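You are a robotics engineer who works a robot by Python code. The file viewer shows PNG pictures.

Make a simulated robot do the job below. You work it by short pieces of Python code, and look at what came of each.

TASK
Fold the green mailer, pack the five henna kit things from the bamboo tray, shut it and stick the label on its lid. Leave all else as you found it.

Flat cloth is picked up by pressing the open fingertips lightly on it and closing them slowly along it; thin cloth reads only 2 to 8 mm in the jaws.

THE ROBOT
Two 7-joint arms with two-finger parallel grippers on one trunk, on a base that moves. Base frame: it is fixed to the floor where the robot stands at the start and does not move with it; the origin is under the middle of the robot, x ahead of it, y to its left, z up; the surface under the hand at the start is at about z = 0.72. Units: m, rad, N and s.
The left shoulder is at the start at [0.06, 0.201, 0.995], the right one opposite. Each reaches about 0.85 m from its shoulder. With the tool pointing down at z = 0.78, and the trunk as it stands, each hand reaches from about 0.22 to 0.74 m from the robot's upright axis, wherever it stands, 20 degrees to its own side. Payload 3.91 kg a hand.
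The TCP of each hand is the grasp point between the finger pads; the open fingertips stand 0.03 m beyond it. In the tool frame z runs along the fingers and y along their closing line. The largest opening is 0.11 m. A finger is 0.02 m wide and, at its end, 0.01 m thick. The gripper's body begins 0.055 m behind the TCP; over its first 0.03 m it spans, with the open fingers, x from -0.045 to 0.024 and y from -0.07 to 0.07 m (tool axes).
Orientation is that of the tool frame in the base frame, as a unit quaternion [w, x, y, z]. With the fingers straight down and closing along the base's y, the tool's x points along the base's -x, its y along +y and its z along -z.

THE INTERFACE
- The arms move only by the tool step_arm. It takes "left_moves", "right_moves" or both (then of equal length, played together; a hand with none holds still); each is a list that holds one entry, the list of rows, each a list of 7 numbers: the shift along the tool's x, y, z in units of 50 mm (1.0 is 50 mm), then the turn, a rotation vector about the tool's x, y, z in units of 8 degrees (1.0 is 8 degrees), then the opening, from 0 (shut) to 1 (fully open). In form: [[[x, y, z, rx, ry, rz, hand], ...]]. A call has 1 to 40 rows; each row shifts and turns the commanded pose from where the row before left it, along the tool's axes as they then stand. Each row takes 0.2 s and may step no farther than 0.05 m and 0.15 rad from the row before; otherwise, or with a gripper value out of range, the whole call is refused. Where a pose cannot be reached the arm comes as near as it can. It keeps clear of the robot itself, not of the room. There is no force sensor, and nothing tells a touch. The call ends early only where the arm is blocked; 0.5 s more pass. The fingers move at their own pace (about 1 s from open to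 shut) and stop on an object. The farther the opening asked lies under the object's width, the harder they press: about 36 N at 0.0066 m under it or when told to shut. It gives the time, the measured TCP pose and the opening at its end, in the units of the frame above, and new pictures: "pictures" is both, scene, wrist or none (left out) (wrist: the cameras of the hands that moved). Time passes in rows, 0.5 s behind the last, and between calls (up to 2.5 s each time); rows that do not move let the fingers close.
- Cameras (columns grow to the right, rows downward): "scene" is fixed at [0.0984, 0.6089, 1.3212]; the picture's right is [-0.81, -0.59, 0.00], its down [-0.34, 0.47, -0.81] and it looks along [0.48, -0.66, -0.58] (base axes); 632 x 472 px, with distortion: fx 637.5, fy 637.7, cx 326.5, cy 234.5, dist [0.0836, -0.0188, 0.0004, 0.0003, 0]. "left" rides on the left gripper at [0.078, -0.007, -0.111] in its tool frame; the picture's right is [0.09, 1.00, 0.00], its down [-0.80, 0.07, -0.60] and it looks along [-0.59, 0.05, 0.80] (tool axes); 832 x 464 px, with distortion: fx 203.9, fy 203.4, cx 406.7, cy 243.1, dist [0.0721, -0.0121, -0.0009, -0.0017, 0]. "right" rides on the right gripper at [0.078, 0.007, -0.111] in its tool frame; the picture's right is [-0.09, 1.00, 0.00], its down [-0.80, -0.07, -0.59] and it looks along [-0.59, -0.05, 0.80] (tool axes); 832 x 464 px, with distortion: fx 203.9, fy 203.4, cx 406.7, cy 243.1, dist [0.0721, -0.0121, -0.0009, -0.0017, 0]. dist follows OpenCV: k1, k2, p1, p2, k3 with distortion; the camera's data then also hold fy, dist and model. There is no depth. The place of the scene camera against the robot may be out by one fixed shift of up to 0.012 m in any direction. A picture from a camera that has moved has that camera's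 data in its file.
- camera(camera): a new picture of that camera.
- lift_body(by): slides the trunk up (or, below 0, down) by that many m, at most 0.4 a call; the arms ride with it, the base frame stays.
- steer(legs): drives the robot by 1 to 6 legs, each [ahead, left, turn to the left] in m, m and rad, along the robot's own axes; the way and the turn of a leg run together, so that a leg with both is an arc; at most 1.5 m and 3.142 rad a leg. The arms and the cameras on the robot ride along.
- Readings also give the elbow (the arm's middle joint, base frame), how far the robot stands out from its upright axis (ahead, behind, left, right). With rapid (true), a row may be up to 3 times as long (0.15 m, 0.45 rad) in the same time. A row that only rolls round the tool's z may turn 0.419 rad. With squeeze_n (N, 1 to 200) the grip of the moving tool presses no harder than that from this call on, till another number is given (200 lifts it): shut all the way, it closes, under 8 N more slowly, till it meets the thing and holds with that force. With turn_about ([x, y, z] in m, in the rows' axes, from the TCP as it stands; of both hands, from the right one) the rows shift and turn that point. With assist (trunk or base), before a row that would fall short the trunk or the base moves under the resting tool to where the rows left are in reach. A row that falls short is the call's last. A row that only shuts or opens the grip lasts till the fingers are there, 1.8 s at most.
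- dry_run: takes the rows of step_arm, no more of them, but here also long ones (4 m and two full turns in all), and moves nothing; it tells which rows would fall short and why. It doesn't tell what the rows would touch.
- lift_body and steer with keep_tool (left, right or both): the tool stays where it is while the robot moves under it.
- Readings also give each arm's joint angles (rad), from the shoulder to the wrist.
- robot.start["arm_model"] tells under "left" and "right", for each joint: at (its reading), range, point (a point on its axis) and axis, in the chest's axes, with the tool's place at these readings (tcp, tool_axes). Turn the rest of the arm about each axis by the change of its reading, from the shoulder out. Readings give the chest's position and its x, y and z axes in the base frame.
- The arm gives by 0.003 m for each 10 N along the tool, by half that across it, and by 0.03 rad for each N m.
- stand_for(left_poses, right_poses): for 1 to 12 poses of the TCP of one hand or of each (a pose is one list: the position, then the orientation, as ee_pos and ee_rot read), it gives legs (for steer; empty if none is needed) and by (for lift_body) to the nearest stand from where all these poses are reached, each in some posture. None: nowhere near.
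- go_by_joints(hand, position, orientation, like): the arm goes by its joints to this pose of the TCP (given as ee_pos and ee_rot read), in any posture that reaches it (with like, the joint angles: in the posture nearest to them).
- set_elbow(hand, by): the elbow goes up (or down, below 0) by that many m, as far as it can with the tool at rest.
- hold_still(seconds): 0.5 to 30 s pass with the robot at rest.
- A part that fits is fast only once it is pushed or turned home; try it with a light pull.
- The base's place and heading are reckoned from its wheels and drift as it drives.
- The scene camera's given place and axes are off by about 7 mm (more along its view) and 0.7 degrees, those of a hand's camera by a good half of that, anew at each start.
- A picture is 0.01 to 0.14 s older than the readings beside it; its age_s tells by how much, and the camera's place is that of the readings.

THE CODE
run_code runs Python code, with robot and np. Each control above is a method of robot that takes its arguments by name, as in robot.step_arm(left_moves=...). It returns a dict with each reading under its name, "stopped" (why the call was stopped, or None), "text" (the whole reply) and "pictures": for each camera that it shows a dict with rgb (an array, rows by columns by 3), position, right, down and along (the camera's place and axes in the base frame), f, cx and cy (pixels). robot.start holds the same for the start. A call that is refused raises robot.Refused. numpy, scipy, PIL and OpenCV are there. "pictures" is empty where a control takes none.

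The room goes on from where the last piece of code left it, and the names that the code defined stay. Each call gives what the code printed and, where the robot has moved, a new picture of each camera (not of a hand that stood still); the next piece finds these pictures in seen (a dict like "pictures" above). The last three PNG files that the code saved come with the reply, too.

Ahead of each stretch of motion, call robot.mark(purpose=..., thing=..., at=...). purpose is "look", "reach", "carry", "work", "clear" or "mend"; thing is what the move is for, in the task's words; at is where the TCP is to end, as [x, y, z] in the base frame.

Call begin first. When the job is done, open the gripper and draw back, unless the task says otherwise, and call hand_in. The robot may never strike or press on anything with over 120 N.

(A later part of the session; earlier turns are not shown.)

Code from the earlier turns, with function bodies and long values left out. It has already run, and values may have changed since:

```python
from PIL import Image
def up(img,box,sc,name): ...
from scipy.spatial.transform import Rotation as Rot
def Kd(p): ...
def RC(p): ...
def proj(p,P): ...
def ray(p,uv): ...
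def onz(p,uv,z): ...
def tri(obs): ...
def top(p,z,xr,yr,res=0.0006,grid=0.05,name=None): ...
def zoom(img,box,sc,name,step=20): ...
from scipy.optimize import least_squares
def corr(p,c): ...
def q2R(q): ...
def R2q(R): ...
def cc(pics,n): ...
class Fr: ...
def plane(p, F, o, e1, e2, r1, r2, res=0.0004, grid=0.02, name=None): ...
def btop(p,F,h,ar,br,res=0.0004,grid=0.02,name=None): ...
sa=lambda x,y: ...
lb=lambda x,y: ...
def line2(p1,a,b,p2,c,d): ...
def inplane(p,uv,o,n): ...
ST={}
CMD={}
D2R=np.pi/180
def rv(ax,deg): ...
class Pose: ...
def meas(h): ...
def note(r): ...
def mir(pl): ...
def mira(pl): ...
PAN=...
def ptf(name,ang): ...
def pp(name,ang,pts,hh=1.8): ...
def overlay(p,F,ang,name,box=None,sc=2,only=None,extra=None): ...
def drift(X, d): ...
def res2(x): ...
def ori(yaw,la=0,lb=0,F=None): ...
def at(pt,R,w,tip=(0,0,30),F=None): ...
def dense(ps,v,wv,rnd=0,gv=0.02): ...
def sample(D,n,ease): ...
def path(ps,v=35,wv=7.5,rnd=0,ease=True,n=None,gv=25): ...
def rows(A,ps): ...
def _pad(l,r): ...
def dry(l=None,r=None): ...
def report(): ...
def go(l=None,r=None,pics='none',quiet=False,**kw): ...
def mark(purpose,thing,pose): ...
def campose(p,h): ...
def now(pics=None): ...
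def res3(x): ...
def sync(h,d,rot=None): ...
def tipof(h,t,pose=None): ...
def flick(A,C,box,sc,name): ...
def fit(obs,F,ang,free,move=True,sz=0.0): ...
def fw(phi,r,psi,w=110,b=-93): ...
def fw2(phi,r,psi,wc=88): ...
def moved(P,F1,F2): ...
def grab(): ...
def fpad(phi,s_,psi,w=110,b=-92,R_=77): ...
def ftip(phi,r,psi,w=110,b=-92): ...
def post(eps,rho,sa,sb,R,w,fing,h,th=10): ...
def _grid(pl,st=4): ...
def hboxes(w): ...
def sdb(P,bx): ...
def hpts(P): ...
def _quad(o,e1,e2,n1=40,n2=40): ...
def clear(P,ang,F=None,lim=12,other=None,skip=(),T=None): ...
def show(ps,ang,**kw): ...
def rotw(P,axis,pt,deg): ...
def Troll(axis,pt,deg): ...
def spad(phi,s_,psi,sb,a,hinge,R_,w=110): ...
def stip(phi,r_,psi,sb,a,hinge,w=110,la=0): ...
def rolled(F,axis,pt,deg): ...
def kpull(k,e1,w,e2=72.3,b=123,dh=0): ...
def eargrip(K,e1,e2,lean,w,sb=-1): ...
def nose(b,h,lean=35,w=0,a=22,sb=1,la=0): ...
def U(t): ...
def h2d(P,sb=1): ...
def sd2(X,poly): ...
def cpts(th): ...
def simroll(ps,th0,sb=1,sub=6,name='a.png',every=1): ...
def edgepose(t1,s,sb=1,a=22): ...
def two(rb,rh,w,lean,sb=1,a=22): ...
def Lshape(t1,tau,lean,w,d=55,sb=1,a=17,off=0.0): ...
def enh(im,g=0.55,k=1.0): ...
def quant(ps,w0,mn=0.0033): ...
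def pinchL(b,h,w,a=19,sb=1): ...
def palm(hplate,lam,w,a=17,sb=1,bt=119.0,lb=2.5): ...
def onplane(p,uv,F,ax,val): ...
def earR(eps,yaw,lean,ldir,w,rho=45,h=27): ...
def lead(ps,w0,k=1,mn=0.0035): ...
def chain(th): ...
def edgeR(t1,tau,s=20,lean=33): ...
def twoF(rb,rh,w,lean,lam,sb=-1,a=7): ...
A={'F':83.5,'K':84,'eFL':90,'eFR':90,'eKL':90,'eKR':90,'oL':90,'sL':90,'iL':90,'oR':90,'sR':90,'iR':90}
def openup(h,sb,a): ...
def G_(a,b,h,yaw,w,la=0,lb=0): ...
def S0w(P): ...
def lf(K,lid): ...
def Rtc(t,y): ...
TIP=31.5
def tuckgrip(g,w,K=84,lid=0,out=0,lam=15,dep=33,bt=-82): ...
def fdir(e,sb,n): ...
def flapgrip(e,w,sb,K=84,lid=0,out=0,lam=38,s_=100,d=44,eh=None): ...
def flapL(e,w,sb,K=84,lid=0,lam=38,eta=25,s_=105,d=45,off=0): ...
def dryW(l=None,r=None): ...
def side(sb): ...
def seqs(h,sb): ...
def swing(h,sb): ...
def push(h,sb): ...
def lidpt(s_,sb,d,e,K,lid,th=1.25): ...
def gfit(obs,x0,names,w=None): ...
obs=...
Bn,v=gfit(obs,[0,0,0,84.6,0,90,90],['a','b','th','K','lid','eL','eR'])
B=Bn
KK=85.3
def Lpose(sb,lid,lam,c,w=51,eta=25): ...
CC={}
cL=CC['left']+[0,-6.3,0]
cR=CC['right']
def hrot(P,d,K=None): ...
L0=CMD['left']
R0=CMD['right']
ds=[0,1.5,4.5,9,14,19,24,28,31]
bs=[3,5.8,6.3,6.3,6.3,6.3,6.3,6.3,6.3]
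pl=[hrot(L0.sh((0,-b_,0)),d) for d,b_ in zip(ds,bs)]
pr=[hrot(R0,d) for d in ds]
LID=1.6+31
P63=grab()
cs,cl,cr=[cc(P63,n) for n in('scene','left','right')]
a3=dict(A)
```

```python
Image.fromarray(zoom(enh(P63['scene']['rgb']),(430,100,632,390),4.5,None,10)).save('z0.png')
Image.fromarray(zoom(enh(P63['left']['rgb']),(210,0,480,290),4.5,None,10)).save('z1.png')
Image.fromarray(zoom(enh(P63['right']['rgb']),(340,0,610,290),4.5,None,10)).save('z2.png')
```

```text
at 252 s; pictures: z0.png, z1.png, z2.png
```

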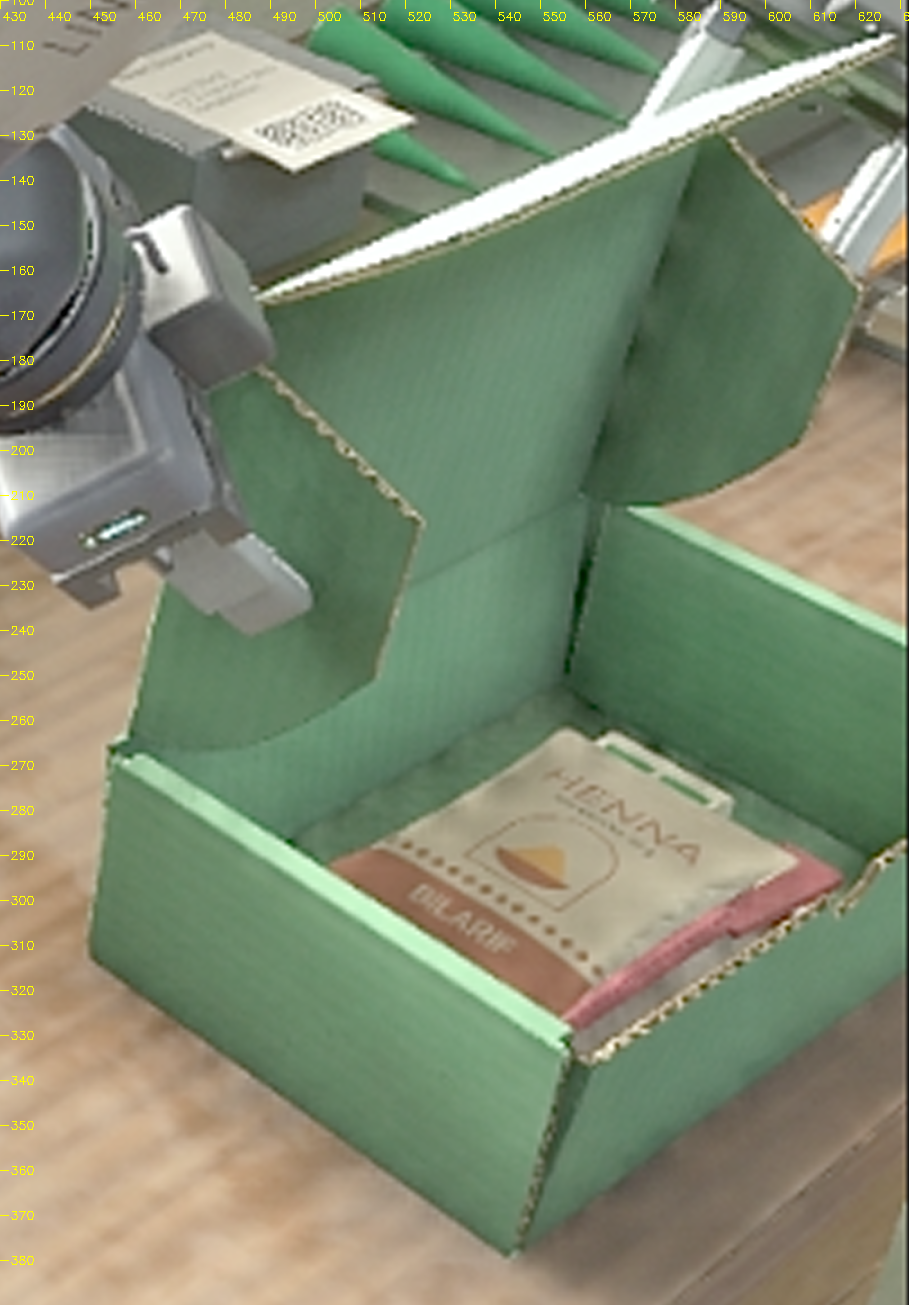

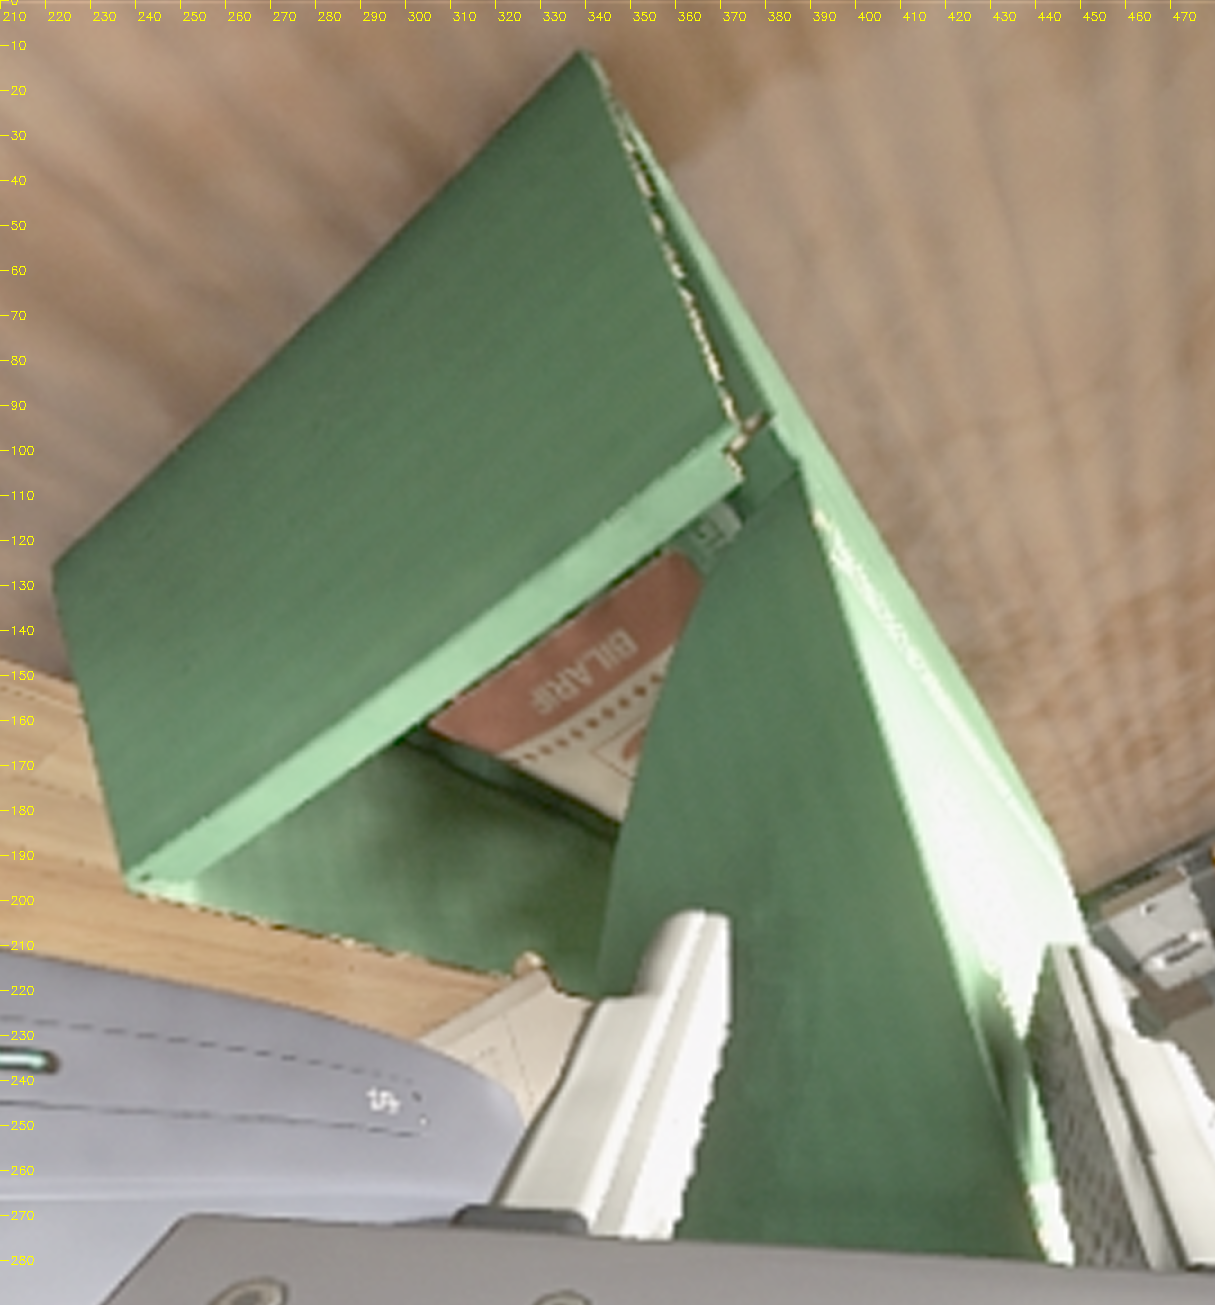

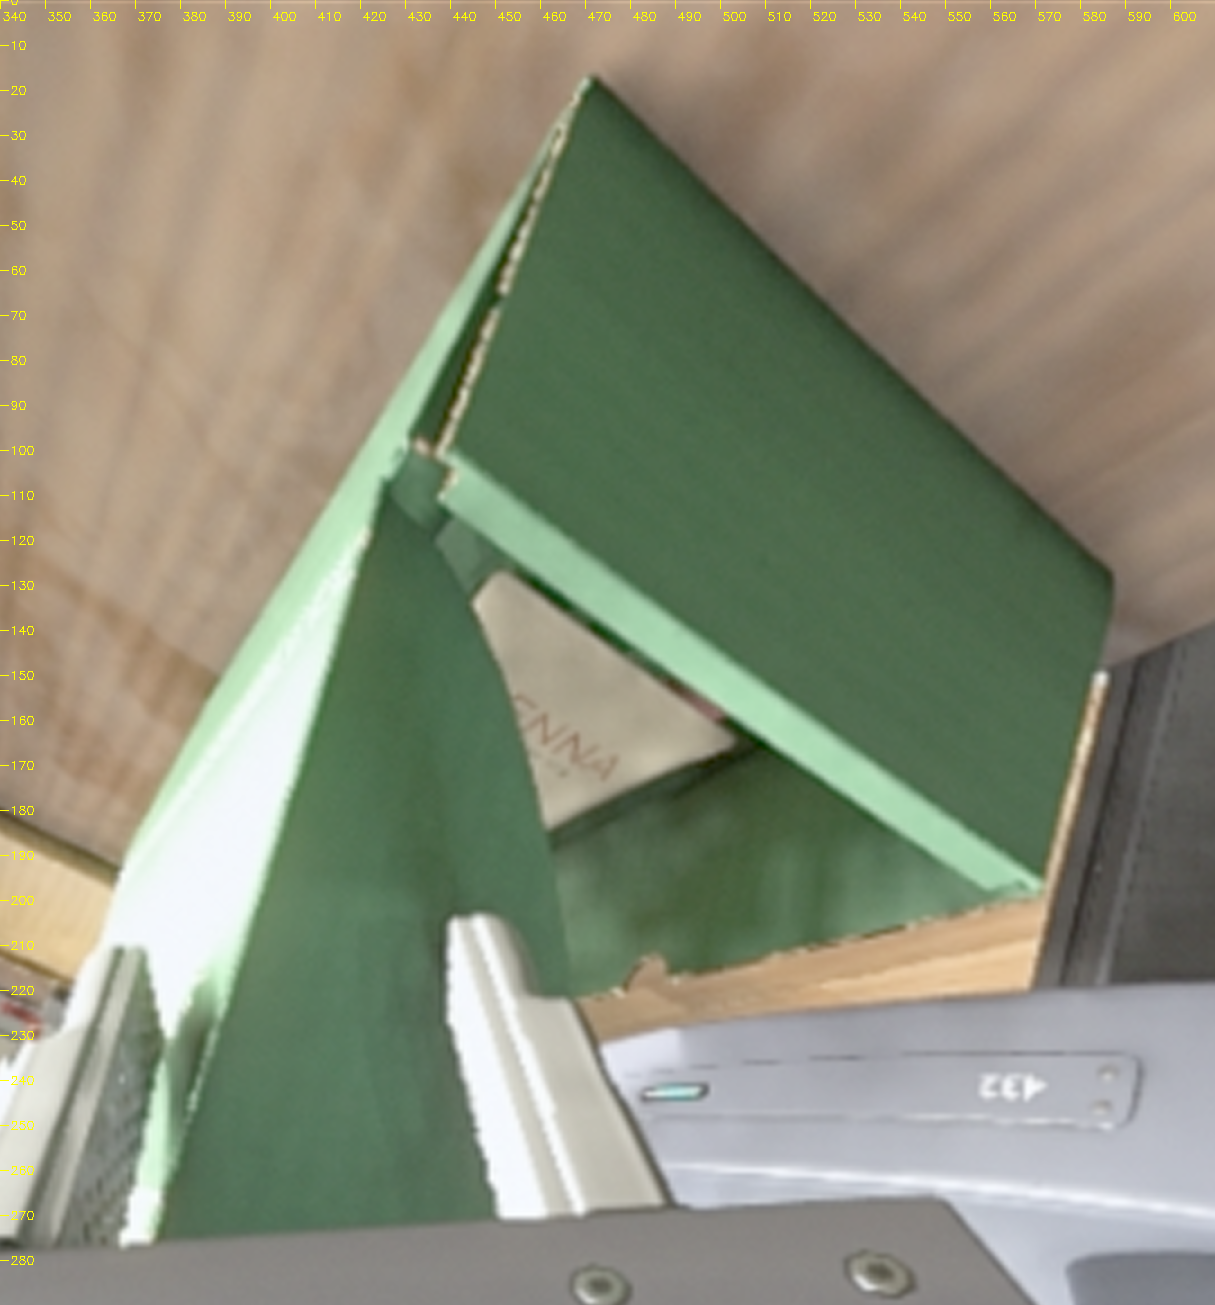

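```python
obs=[(cs,(-79,122,0),(544,378.5)),(cs,(79,122,0),(450,312)),(cs,(-78.5,121.5,80),(555.5,333)),(cs,(78.5,121.5,80),(455.5,268.5)),
 (cs,lambda v:lidpt(120,1,68,v['eL'],v['K'],v['lid'],0),(523.5,216)),(cs,lambda v:lidpt(70,1,68,v['eL'],v['K'],v['lid'],0),(513.5,250.5)),
 (cs,lambda v:lidpt(120,-1,68,v['eR'],v['K'],v['lid'],0),(621,163)),(cs,lambda v:lidpt(70,-1,68,v['eR'],v['K'],v['lid'],0),(608,198)),
 (cl,(78.5,121.5,80),(372,93)),(cl,(-78.5,121.5,80),(237,194.5)),(cl,(79,122,0),(339.5,11)),(cl,(-79,122,0),(221.5,126)),(cl,lambda v:lidpt(5,1,0,90,v['K'],v['lid']),(388,104)),
 (cr,(78.5,-121.5,80),(440,99)),(cr,(-78.5,-121.5,80),(572,196.5)),(cr,(79,-122,0),(471.5,16.5)),(cr,(-79,-122,0),(587.5,127.5)),(cr,lambda v:lidpt(5,-1,0,90,v['K'],v['lid']),(425.5,107))]
Bn,v=gfit(obs,[-35,0,0,85,12,95,95],['a','b','th','K','lid','eL','eR'])
def fingers(F,K,lid):
    for h,sb in(('left',1),('right',-1)):
        m=meas(h); o,s,n=lf(K,lid)
        for nm,y in(('front',-sb),('back',sb)):
            pts=[F.l(m.pt(np.array([x,y*yy,zz])/1000))*1000-o for x,yy,zz in[(-9,m.w*500,TIP),(9,m.w*500,TIP),(-9,m.w*500+9,TIP),(-9,m.w*500,TIP-26)]]
            print(h,nm,np.round([[q@s,sb*q[1],q@n] for q in pts],1).tolist())
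fingers(Bn,v['K'],v['lid'])
# table's front edge in the new frame
for uv in[(572,390),(630,345)]: print(np.round(onplane(cs,uv,Bn,2,0),1))
for uv in[(210,146),(225,151)]: print(np.round(onplane(cl,uv,Bn,2,0),1))
for uv in[(588,147),(609,138.5)]: print(np.round(onplane(cr,uv,Bn,2,0),1))
ad=dict(A); ad.update(K=v['K'],lid=v['lid'],dL=v['eL'],dR=v['eR'],tuck=54)
overlay(cs,Bn,ad,'o_scene.png',box=(420,100,632,420),sc=4)
overlay(cl,Bn,ad,'o_left.png',box=(200,0,520,300),sc=3.5)
overlay(cr,Bn,ad,'o_right.png',box=(300,0,620,300),sc=3.5)
```

```text
{'a': -36.8, 'b': 0.8, 'th': 0.0, 'K': 85.4, 'lid': 9.6, 'eL': 98.2, 'eR': 97.8} res [[-1.1, 1.5], [-1.5, 0.5], [-0.1, -0.3], [-0.2, -0.4], [-0.1, 0.8], [-0.1, -1.7], [-0.2, 2.2], [0.2, -2.2], [-0.5, 0.1], [-0.3, 0.1], [-2.0, -7.1], [-3.7, -2.2], [-2.4, -2.2], [0.5, -1.6], [1.2, -1.2], [1.9, -7.3], [4.5, -2.2], [1.4, -1.3]]
left front [[88.5, 105.6, -42.1], [77.0, 115.6, -32.6], [85.6, 109.4, -49.7], [106.7, 124.0, -39.7]]
left back [[105.0, 83.5, 1.3], [93.5, 93.6, 10.8], [107.9, 79.7, 8.9], [123.2, 102.0, 3.7]]
right front [[85.8, 105.6, -42.2], [74.2, 115.6, -32.8], [82.9, 109.3, -49.8], [103.8, 124.1, -39.8]]
right back [[102.4, 83.9, 1.4], [90.8, 93.9, 10.8], [105.3, 80.1, 9.0], [120.4, 102.5, 3.7]]
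[-110.1  107.4    0. ]
[-110.2  -19.3    0. ]
[-112.4  113.1    0. ]
[-110.9  100.8    0. ]
[-105.3 -105.9    0. ]
[-105.7 -123.4    0. ]
at 252 s; pictures: o_scene.png, o_left.png, o_right.png
```

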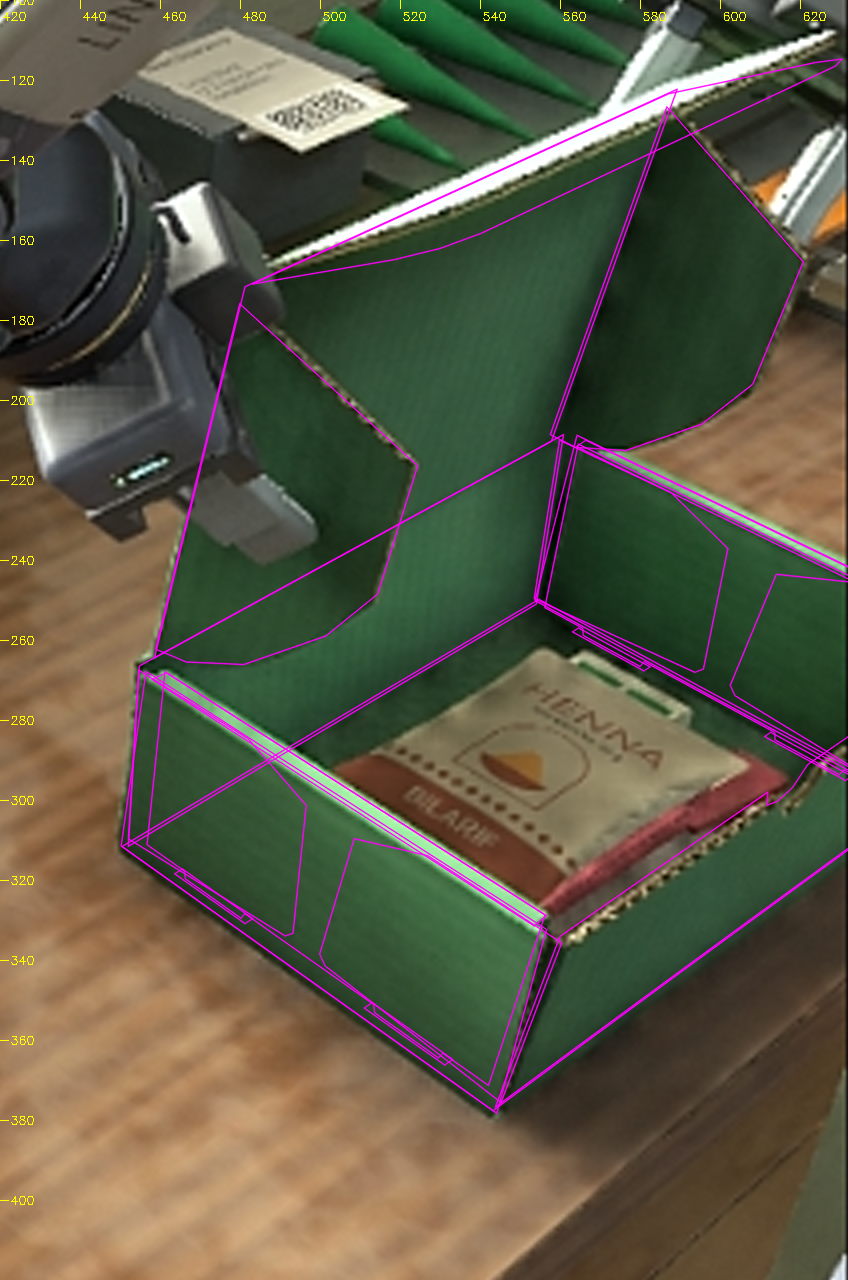

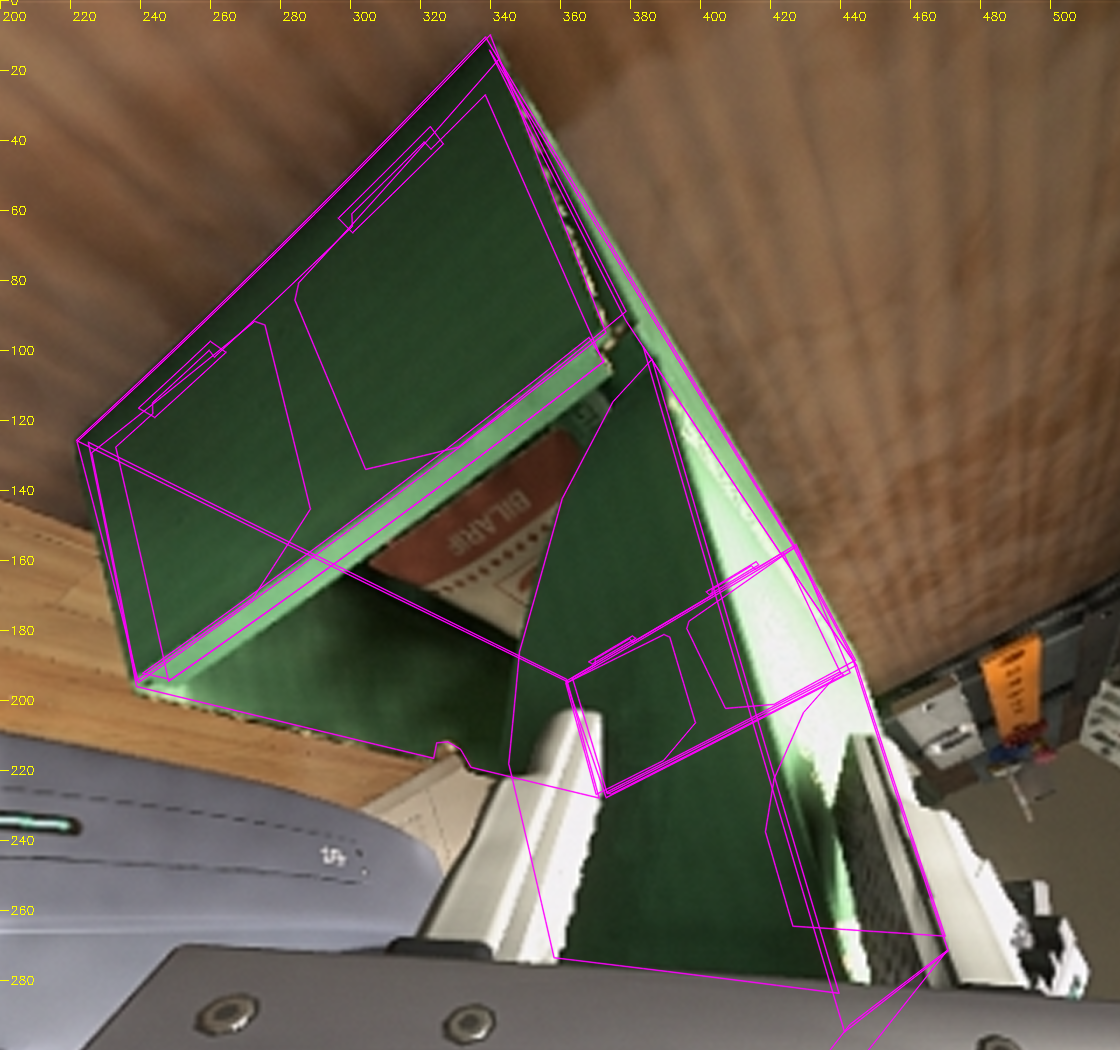

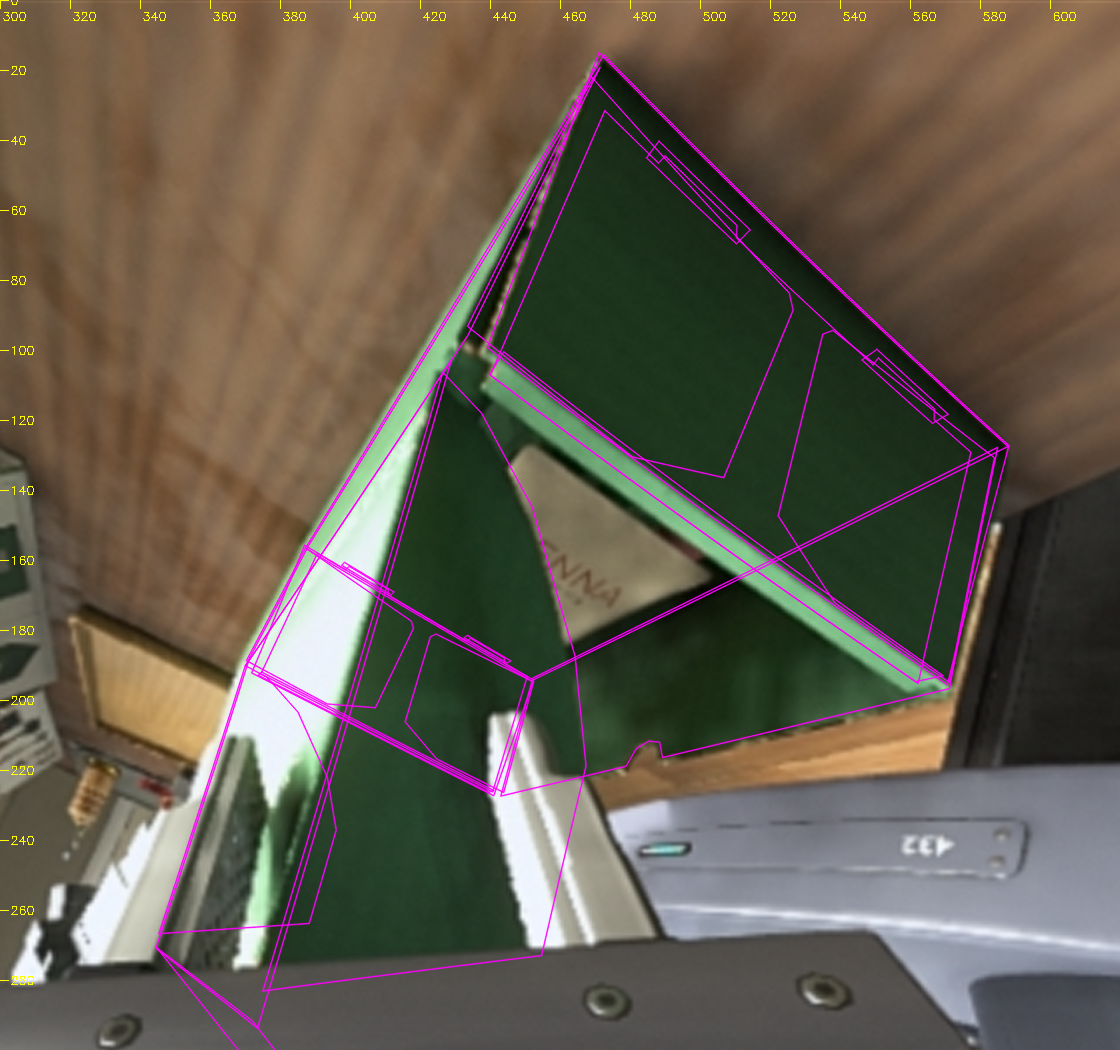

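```python
B=Bn; KK=85.4; A['K']=KK; LID=9.6
print(PAN['tuck'][3])
ims=[]
for g in (44,48):
    ad.update(tuck=g); ims.append(overlay(cs,B,ad,None,box=(470,95,632,185),sc=6,only=['tuck']))
Image.fromarray(np.vstack(ims)).save('o_t.png')
print('elbows',np.round(B.l(np.array(ST['left_elbow']))*1000),np.round(B.l(np.array(ST['right_elbow']))*1000),'chest',np.round(B.l(np.array(ST['chest position']))*1000))
print(CMD['left'].w,CMD['right'].w)
```

```text
[(306, -106), (360, -105), (372, -100), (377, -88), (377, 88), (372, 100), (360, 105), (306, 106)]
elbows [-134.  266.  573.] [-186. -448.  361.] chest [-374.   53.  276.]
0.051 0.051
at 252 s; pictures: o_t.png
```

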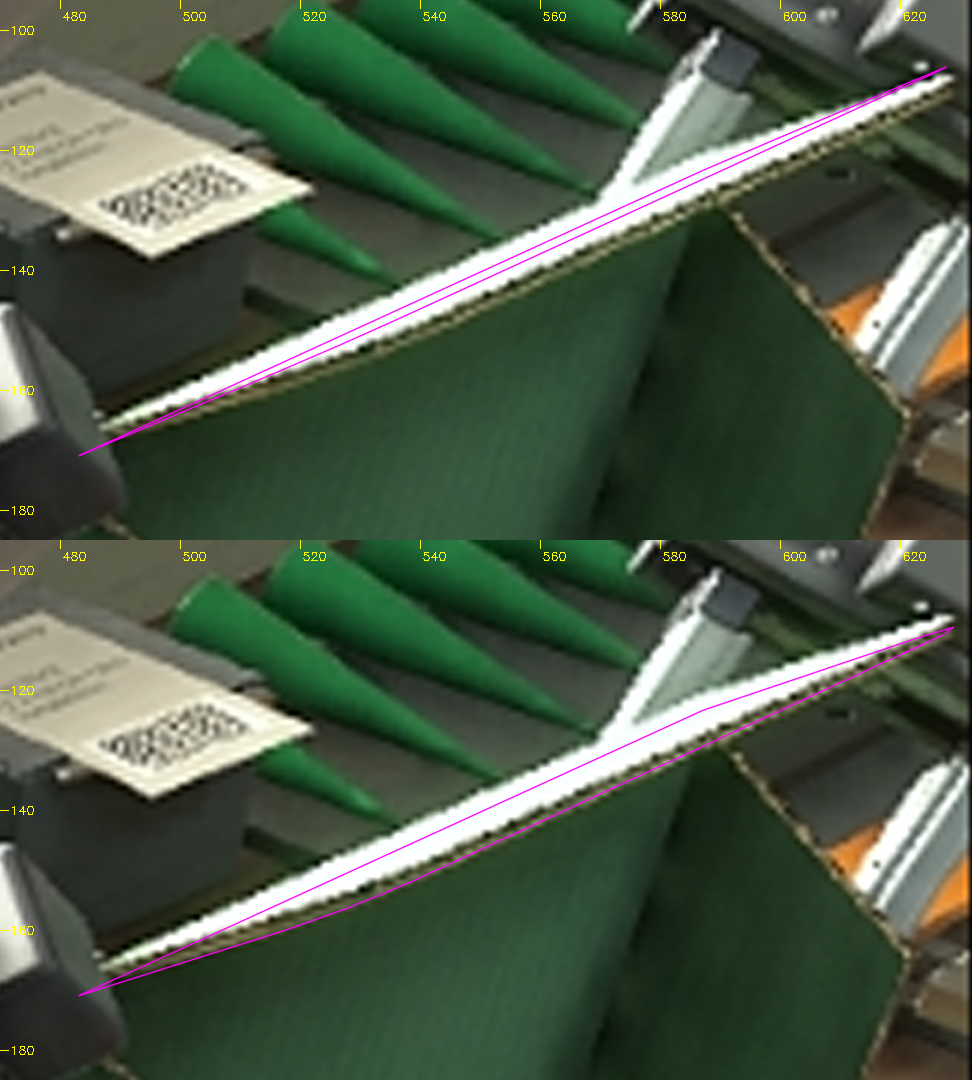

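```python
def hook(phi,lam,sk,w,sc,dc,e,lid,sb=-1):
    "front fingertip's centre at (sc,dc) on the dust flap; closing line phi from s toward n, tilted lam, hand skewed sk toward the tuck's tip"
    o,s,n=lf(KK,lid); u=np.array([0,sb,0.]); cp=s*np.cos(phi*D2R)+n*np.sin(phi*D2R); p=s*np.sin(phi*D2R)-n*np.cos(phi*D2R)
    t=(u*np.cos(lam*D2R)+cp*np.sin(lam*D2R))*np.cos(sk*D2R)+p*np.sin(sk*D2R); c=cp*np.cos(lam*D2R)-u*np.sin(lam*D2R)
    R=Rtc(t,sb*c); Rl=B.R.T@R; f,m=fdir(e,sb,n)
    cs_=np.array([Rl@np.array([x,-sb*y,TIP]) for x in(-9,9) for y in(w/2,w/2+9)]); j=np.argmin(cs_@m)
    cc_=o+sc*s+np.array([0,sb*110.3,0])+dc*f+m*1.25; P=Pose(B.w((cc_-cs_[j])/1000),R,w/1000); P.j=j
    P.back=np.array([[q@s,sb*q[1],q@n] for q in [cc_-cs_[j]+Rl@np.array([x,sb*w/2,z])-o for x,z in((-9,TIP),(9,TIP),(-9,TIP-30),(9,TIP-30))]])
    return P
def tk(P,g=48):
    q=P.back; dep=(q[:,0]-151)*np.cos(g*D2R)-q[:,2]*np.sin(g*D2R); gap=(q[:,0]-151)*np.sin(g*D2R)+q[:,2]*np.cos(g*D2R)-1.25
    return np.round(np.c_[dep,gap,q[:,1]]).astype(int).tolist()
o,s,n=lf(KK,LID); q=B.l(CMD['right'].pt(np.array([-9,25.5,TIP])/1000))*1000-o; print('cmd corner',q@s,-q[1],q@n)
Rl=B.R.T@CMD['right'].R; c=-Rl[:,1]; print('phi',np.degrees(np.arctan2(c@n,c@s)),'lam',np.degrees(np.arcsin(c[1])))
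eR=90+np.degrees(np.arctan2(111.55+q[1],-q@n)); print(eR)
P=hook(69.2,25,38,51,86,42.6,eR,LID); print((P.p-CMD['right'].p)@B.R*1000,Rot.from_matrix(P.R@CMD['right'].R.T).as_rotvec()@B.R/D2R)
ad.update(lid=LID,dL=98,dR=98,tuck=48)
W=[(69.2,25,38,51,86,42.6),(62,24,35,62,89,42.6),(52,22,31,76,94,42.6),(40,20,26,88,100,42.6),(28,20,22,88,105,42.6),(20,20,20,84,107,42.6),(18,20,20,72,107,42.6),(18,20,20,66,107,42.6),(18,20,20,60,107,42.6)]
for w_ in W:
    P=hook(*w_,eR,LID); print(w_,P.j,np.round(B.l(P.p)*1000),tk(P),clear(P,ad,lim=15,skip=('dR',)))
Rs=[hook(*w_,eR,LID) for w_ in W]
Rs+=[hook(18,20,20,62,107,42.6,eR,l) for l in(15,22,30,38,45,52,59)]
dryW(r=Rs)
```

```text
cmd corner 86.31242824338374 105.65004381967658 -43.449290102814224
phi 69.39747158052208 lam 24.776230324485276
97.73286692561138
[ 1.0571 -0.0152 -0.0939] [-0.1019 -0.2     0.1993]
(69.2, 25, 38, 51, 86, 42.6) 0 [  62. -123.  187.] [[-33, -37, 84], [-48, -39, 94], [-21, -19, 106], [-36, -22, 116]] lid/tip- 0.9
(62, 24, 35, 62, 89, 42.6) 0 [  63. -121.  194.] [[-29, -22, 81], [-45, -24, 90], [-17, -7, 103], [-32, -8, 112]] lid/tip- 7.3; tuck/fin- 11.5
(52, 22, 31, 76, 94, 42.6) 0 [  62. -121.  206.] [[-19, -3, 77], [-35, -2, 86], [-5, 10, 101], [-21, 10, 110]] lid/fin- 10.8; tuck/fin- 10.8
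(40, 20, 26, 88, 100, 42.6) 0 [  59. -121.  220.] [[0, 15, 76], [-16, 18, 83], [14, 24, 101], [-2, 27, 108]] 
(28, 20, 22, 88, 105, 42.6) 0 [  50. -121.  228.] [[21, 16, 76], [5, 23, 82], [34, 23, 102], [18, 29, 108]] 
(20, 20, 20, 84, 107, 42.6) 0 [  44. -122.  230.] [[32, 11, 77], [17, 19, 83], [45, 16, 104], [30, 24, 109]] tuck/tip- 11.6
(18, 20, 20, 72, 107, 42.6) 0 [  41. -124.  225.] [[30, 0, 81], [15, 8, 87], [43, 4, 108], [28, 13, 113]] tuck/tip- 0.9
(18, 20, 20, 66, 107, 42.6) 0 [  40. -125.  222.] [[27, -6, 83], [13, 3, 89], [41, -1, 110], [26, 8, 116]] lid/tip- 13.1; tuck/tip- -2.4
(18, 20, 20, 60, 107, 42.6) 0 [  39. -126.  220.] [[25, -11, 85], [10, -2, 91], [38, -6, 112], [24, 3, 118]] lid/tip- 9.9; tuck/tip- -4.7
right hand would fall short: row 15, 16 (row 15: joint 2, 7 at its end (1 is at the shoulder); short by 0.004 m and 0.017 rad; another posture of the arm reaches the last pose; with assist the robot looks for a place from which the rows are in reach)
at 252 s; pictures: scene
```

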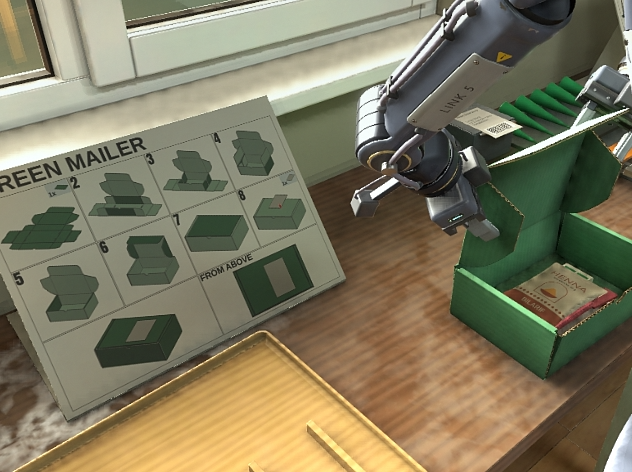

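```python
AM=robot.start['arm_model']
def fk(h,q):
    M=AM[h]; Rr=np.eye(3); t=np.zeros(3); pts=[]
    for i in range(7):
        p=np.array(M['point'][i]); ax=np.array(M['axis'][i]); pts.append(Rr@p+t)
        Ri=Rot.from_rotvec(ax/np.linalg.norm(ax)*(q[i]-M['at'][i])).as_matrix(); t=Rr@(p-Ri@p)+t; Rr=Rr@Ri
    C=np.array(ST['chest axes']).T; c=np.array(ST['chest position'])
    return c+C@(Rr@np.array(M['tcp'])+t),C@Rr@np.array(M['tool_axes']).T,[c+C@p for p in pts]
def ik(h,P,q0,wq=0.02):
    lo,hi=np.array(AM[h]['range']).T; q0=np.clip(q0,lo+1e-3,hi-1e-3)
    def rs(q):
        p,R,_=fk(h,q); return np.r_[(p-P.p)*10,Rot.from_matrix(R@P.R.T).as_rotvec()*2,wq*(q-q0)]
    so=least_squares(rs,q0,bounds=(lo,hi)); return so.x,np.linalg.norm(so.fun[:6])
p,R,pts=fk('right',ST['right_joint angles']); print(np.round((p-meas('right').p)*1000,1),np.round(Rot.from_matrix(R@meas('right').R.T).magnitude(),3),np.round(B.l(pts[3])*1000))
for sk in (15,25,35):
  for lam in (20,):
    q=np.array(ST['right_joint angles']); print('sk',sk,'lam',lam)
    for phi,lid in((50,LID),(24,LID),(24,20),(24,30),(24,40),(28,50),(32,57)):
        P=hook(phi,lam,sk,62,108,42.6,eR,lid); q,e=ik('right',P,q); pts=fk('right',q)[2]
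        print('  ',phi,lid,np.round(q,2),round(e,3),'elbow',np.round(B.l(pts[3])*1000),'wrist',np.round(B.l(pts[5])*1000),tk(P)[0::2])
```

```text
[-0.7  1.3  1.6] 0.003 [-188. -445.  360.]
sk 15 lam 20
   50 9.6 [ 1.05  1.27  1.46  1.67 -0.49  1.2  -2.13] 0.0 elbow [-201. -462.  275.] wrist [  72. -312.  295.] [[-5, -4, 85], [1, 7, 112]]
   24 9.6 [ 1.19  1.33  1.6   1.86 -0.66  1.02 -2.38] 0.0 elbow [-242. -476.  247.] wrist [  18. -312.  301.] [[21, -6, 85], [31, 1, 112]]
   24 20 [ 1.3   1.39  1.63  2.   -0.74  0.94 -2.5 ] 0.0 elbow [-276. -481.  223.] wrist [ -21. -312.  285.] [[21, -6, 85], [31, 1, 112]]
   24 30 [ 1.41  1.47  1.64  2.11 -0.82  0.89 -2.64] 0.0 elbow [-310. -479.  193.] wrist [ -56. -312.  264.] [[21, -6, 85], [31, 1, 112]]
   24 40 [ 1.51  1.58  1.62  2.19 -0.9   0.86 -2.8 ] 0.0 elbow [-344. -468.  157.] wrist [ -86. -312.  237.] [[21, -6, 85], [31, 1, 112]]
   28 50 [ 1.59  1.67  1.57  2.23 -0.95  0.87 -2.94] 0.0 elbow [-370. -455.  130.] wrist [-105. -312.  211.] [[17, -5, 85], [27, 3, 112]]
   32 57 [ 1.64  1.76  1.56  2.24 -1.01  0.91 -3.  ] 0.0 elbow [-385. -437.  102.] wrist [-114. -312.  193.] [[13, -4, 85], [22, 4, 112]]
sk 25 lam 20
   50 9.6 [ 1.1   1.16  1.48  1.79 -0.57  1.04 -2.04] 0.0 elbow [-221. -469.  307.] wrist [  41. -300.  320.] [[-5, -4, 85], [6, 7, 110]]
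   24 9.6 [ 1.27  1.25  1.6   2.01 -0.76  0.82 -2.27] 0.0 elbow [-270. -484.  270.] wrist [ -20. -300.  310.] [[21, -6, 85], [36, -1, 110]]
   24 20 [ 1.39  1.33  1.62  2.14 -0.85  0.73 -2.39] 0.0 elbow [-306. -487.  241.] wrist [ -61. -300.  287.] [[21, -6, 85], [36, -1, 110]]
   24 30 [ 1.5   1.44  1.6   2.25 -0.94  0.67 -2.54] 0.0 elbow [-342. -482.  203.] wrist [ -95. -300.  259.] [[21, -6, 85], [36, -1, 110]]
   24 40 [ 1.62  1.59  1.56  2.31 -1.02  0.66 -2.75] 0.0 elbow [-379. -465.  156.] wrist [-123. -300.  225.] [[21, -6, 85], [36, -1, 110]]
   28 50 [ 1.71  1.71  1.5   2.33 -1.05  0.69 -2.93] 0.0 elbow [-408. -443.  120.] wrist [-141. -300.  195.] [[17, -5, 85], [31, 1, 110]]
   32 57 [ 1.77  1.84  1.49  2.33 -1.12  0.78 -3.  ] 0.0 elbow [-425. -414.   83.] wrist [-149. -300.  175.] [[13, -4, 85], [27, 3, 110]]
sk 35 lam 20
   50 9.6 [ 1.13  1.04  1.48  1.92 -0.66  0.88 -1.92] 0.0 elbow [-239. -469.  346.] wrist [  11. -282.  341.] [[-5, -4, 85], [10, 7, 108]]
   24 9.6 [ 1.33  1.13  1.58  2.15 -0.89  0.58 -2.11] 0.0 elbow [-293. -486.  310.] wrist [ -57. -282.  315.] [[21, -6, 85], [40, -3, 108]]
   24 20 [ 1.46  1.21  1.57  2.29 -1.01  0.46 -2.22] 0.0 elbow [-330. -490.  280.] wrist [ -98. -282.  286.] [[21, -6, 85], [40, -3, 108]]
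   24 30 [ 1.57  1.34  1.52  2.38 -1.12  0.38 -2.39] 0.0 elbow [-367. -486.  235.] wrist [-131. -282.  251.] [[21, -6, 85], [40, -3, 108]]
   24 40 [ 1.7   1.55  1.45  2.43 -1.18  0.4  -2.67] 0.0 elbow [-408. -463.  167.] wrist [-158. -282.  211.] [[21, -6, 85], [40, -3, 108]]
   28 50 [ 1.82  1.73  1.39  2.43 -1.17  0.48 -2.92] 0.0 elbow [-442. -429.  115.] wrist [-174. -282.  178.] [[17, -5, 85], [36, -1, 108]]
   32 57 [ 1.91  1.94  1.39  2.41 -1.26  0.67 -3.  ] 0.001 elbow [-462. -377.   59.] wrist [-181. -282.  157.] [[13, -4, 85], [31, 1, 108]]
at 252 s; pictures: none, as the robot has not moved
```

```python
L1=6.3
Wp=[CMD['right'],hook(62,24,34,62,89,42.6,eR,8.2),hook(52,22,29,76,94,42.6,eR,7),hook(40,20,24,85,100,42.6,eR,L1),hook(29,20,19,84,106,42.6,eR,L1),hook(24,20,18,73,108,42.6,eR,L1),hook(24,20,18,66,105,42.6,eR,L1),hook(24,20,18,62,102,42.6,eR,L1)]
pr=lead(path(Wp,v=11,wv=7,gv=8,rnd=0.3),0.051)
ad.update(lid=L1)
prn=path(Wp,v=11,wv=7,gv=8,rnd=0.3)
for P,Q in zip(prn,pr): print(np.round(B.l(P.p)*1000),round(P.w*1000,1),round(Q.w*1000,1),clear(P,ad,lim=12))
print(tk(Wp[-1]))
n_=len(pr); L0=CMD['left']
pl=[hrot(L0,-3.3*min(1,(i+1)/4)) for i in range(n_)]
dry(pl,pr)
```

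```text
[  62. -122.  189.] 54.0 62.0 lid/tip- -2.3; dR/fin- -1.3; tuck/fin- 11.9
[  65. -122.  193.] 60.5 67.9 lid/tip- 2.1; dR/fin- 2.5; tuck/fin- 9.5
[  67. -121.  199.] 67.9 75.2 lid/fin- 5.6; dR/tip+ 2.8; tuck/fin- 6.3
[  69. -121.  206.] 75.2 81.0 lid/fin- 8.7; dR/tip+ 2.7; tuck/fin- 8.8
[  68. -121.  214.] 81.0 84.8 lid/tip- 9.6; dR/tip+ 2.8; tuck/tip- 9.7
[  66. -122.  221.] 84.8 84.8 dR/tip+ 3.1
[  62. -122.  226.] 84.2 78.7 dR/tip+ 3.4
[  58. -123.  228.] 78.7 71.3 dR/tip+ 2.8; tuck/tip- 10.2
[  55. -124.  225.] 71.3 62.0 dR/tip+ 2.8; tuck/tip- 2.6
[  54. -125.  220.] 64.9 62.0 lid/tip- 3.5; dR/tip+ 3.1; tuck/tip- -3.2
[  53. -126.  216.] 62.0 62.0 lid/tip- 1.1; dR/tip+ 2.8; tuck/tip- -4.8
[[17, -11, 85], [1, -4, 90], [29, -4, 111], [13, 3, 117]]
dry(11 rows): every row is in reach
at 252 s; pictures: scene
```

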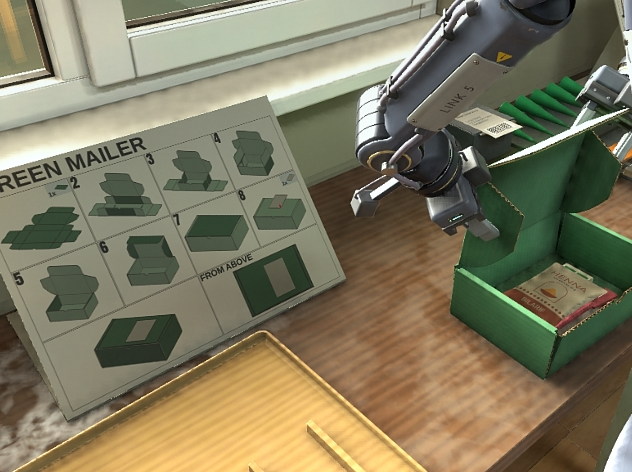

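```python
Wp[-3:]=[hook(23,20,18,73,108,42.6,eR,L1),hook(22,20,18,66,106,42.6,eR,L1),hook(22,20,18,62,104,42.6,eR,L1)]
print(tk(Wp[-1]))
pr=lead(path(Wp,v=11,wv=7,gv=8,rnd=0.3),0.051); n_=len(pr)
pl=[hrot(L0,-3.3*min(1,(i+1)/4)) for i in range(n_)]
mark('mend','lid of the green mailer',pr[-1])
go(l=pl,r=pr)
print('elbow',np.round(B.l(np.array(ST['right_elbow']))*1000))
P64=grab()
cs,cl,cr=[cc(P64,n) for n in('scene','left','right')]
overlay(cs,B,ad,'o_scene.png',box=(420,80,632,400),sc=4)
overlay(cl,B,ad,'o_left.png',box=(200,0,520,300),sc=3.5)
overlay(cr,B,ad,'o_right.png',box=(300,0,780,330),sc=2.8)
```

```text
[[20, -10, 85], [5, -2, 90], [32, -4, 111], [17, 4, 117]]
t 254.3 rows 11
left tcp [ 69.5 122.1 191.9] err [1.9 2.  3.6] rot err [ 0.28 -0.36  0.3 ] w 51.3/51.0 [-0.396, 0.571, -0.62, 1.878, 0.892, 1.082, -2.8]
right tcp [  52.3 -126.5  222.5] err [ 0.7 -0.5  3.7] rot err [ 0.58 -0.26  0.31] w 62.8/62.0 [1.19, 1.307, 1.59, 1.88, -0.661, 0.969, -2.353]
elbow [-241. -480.  256.]
at 254 s; pictures: scene, right, left, o_scene.png, o_left.png, o_right.png
```

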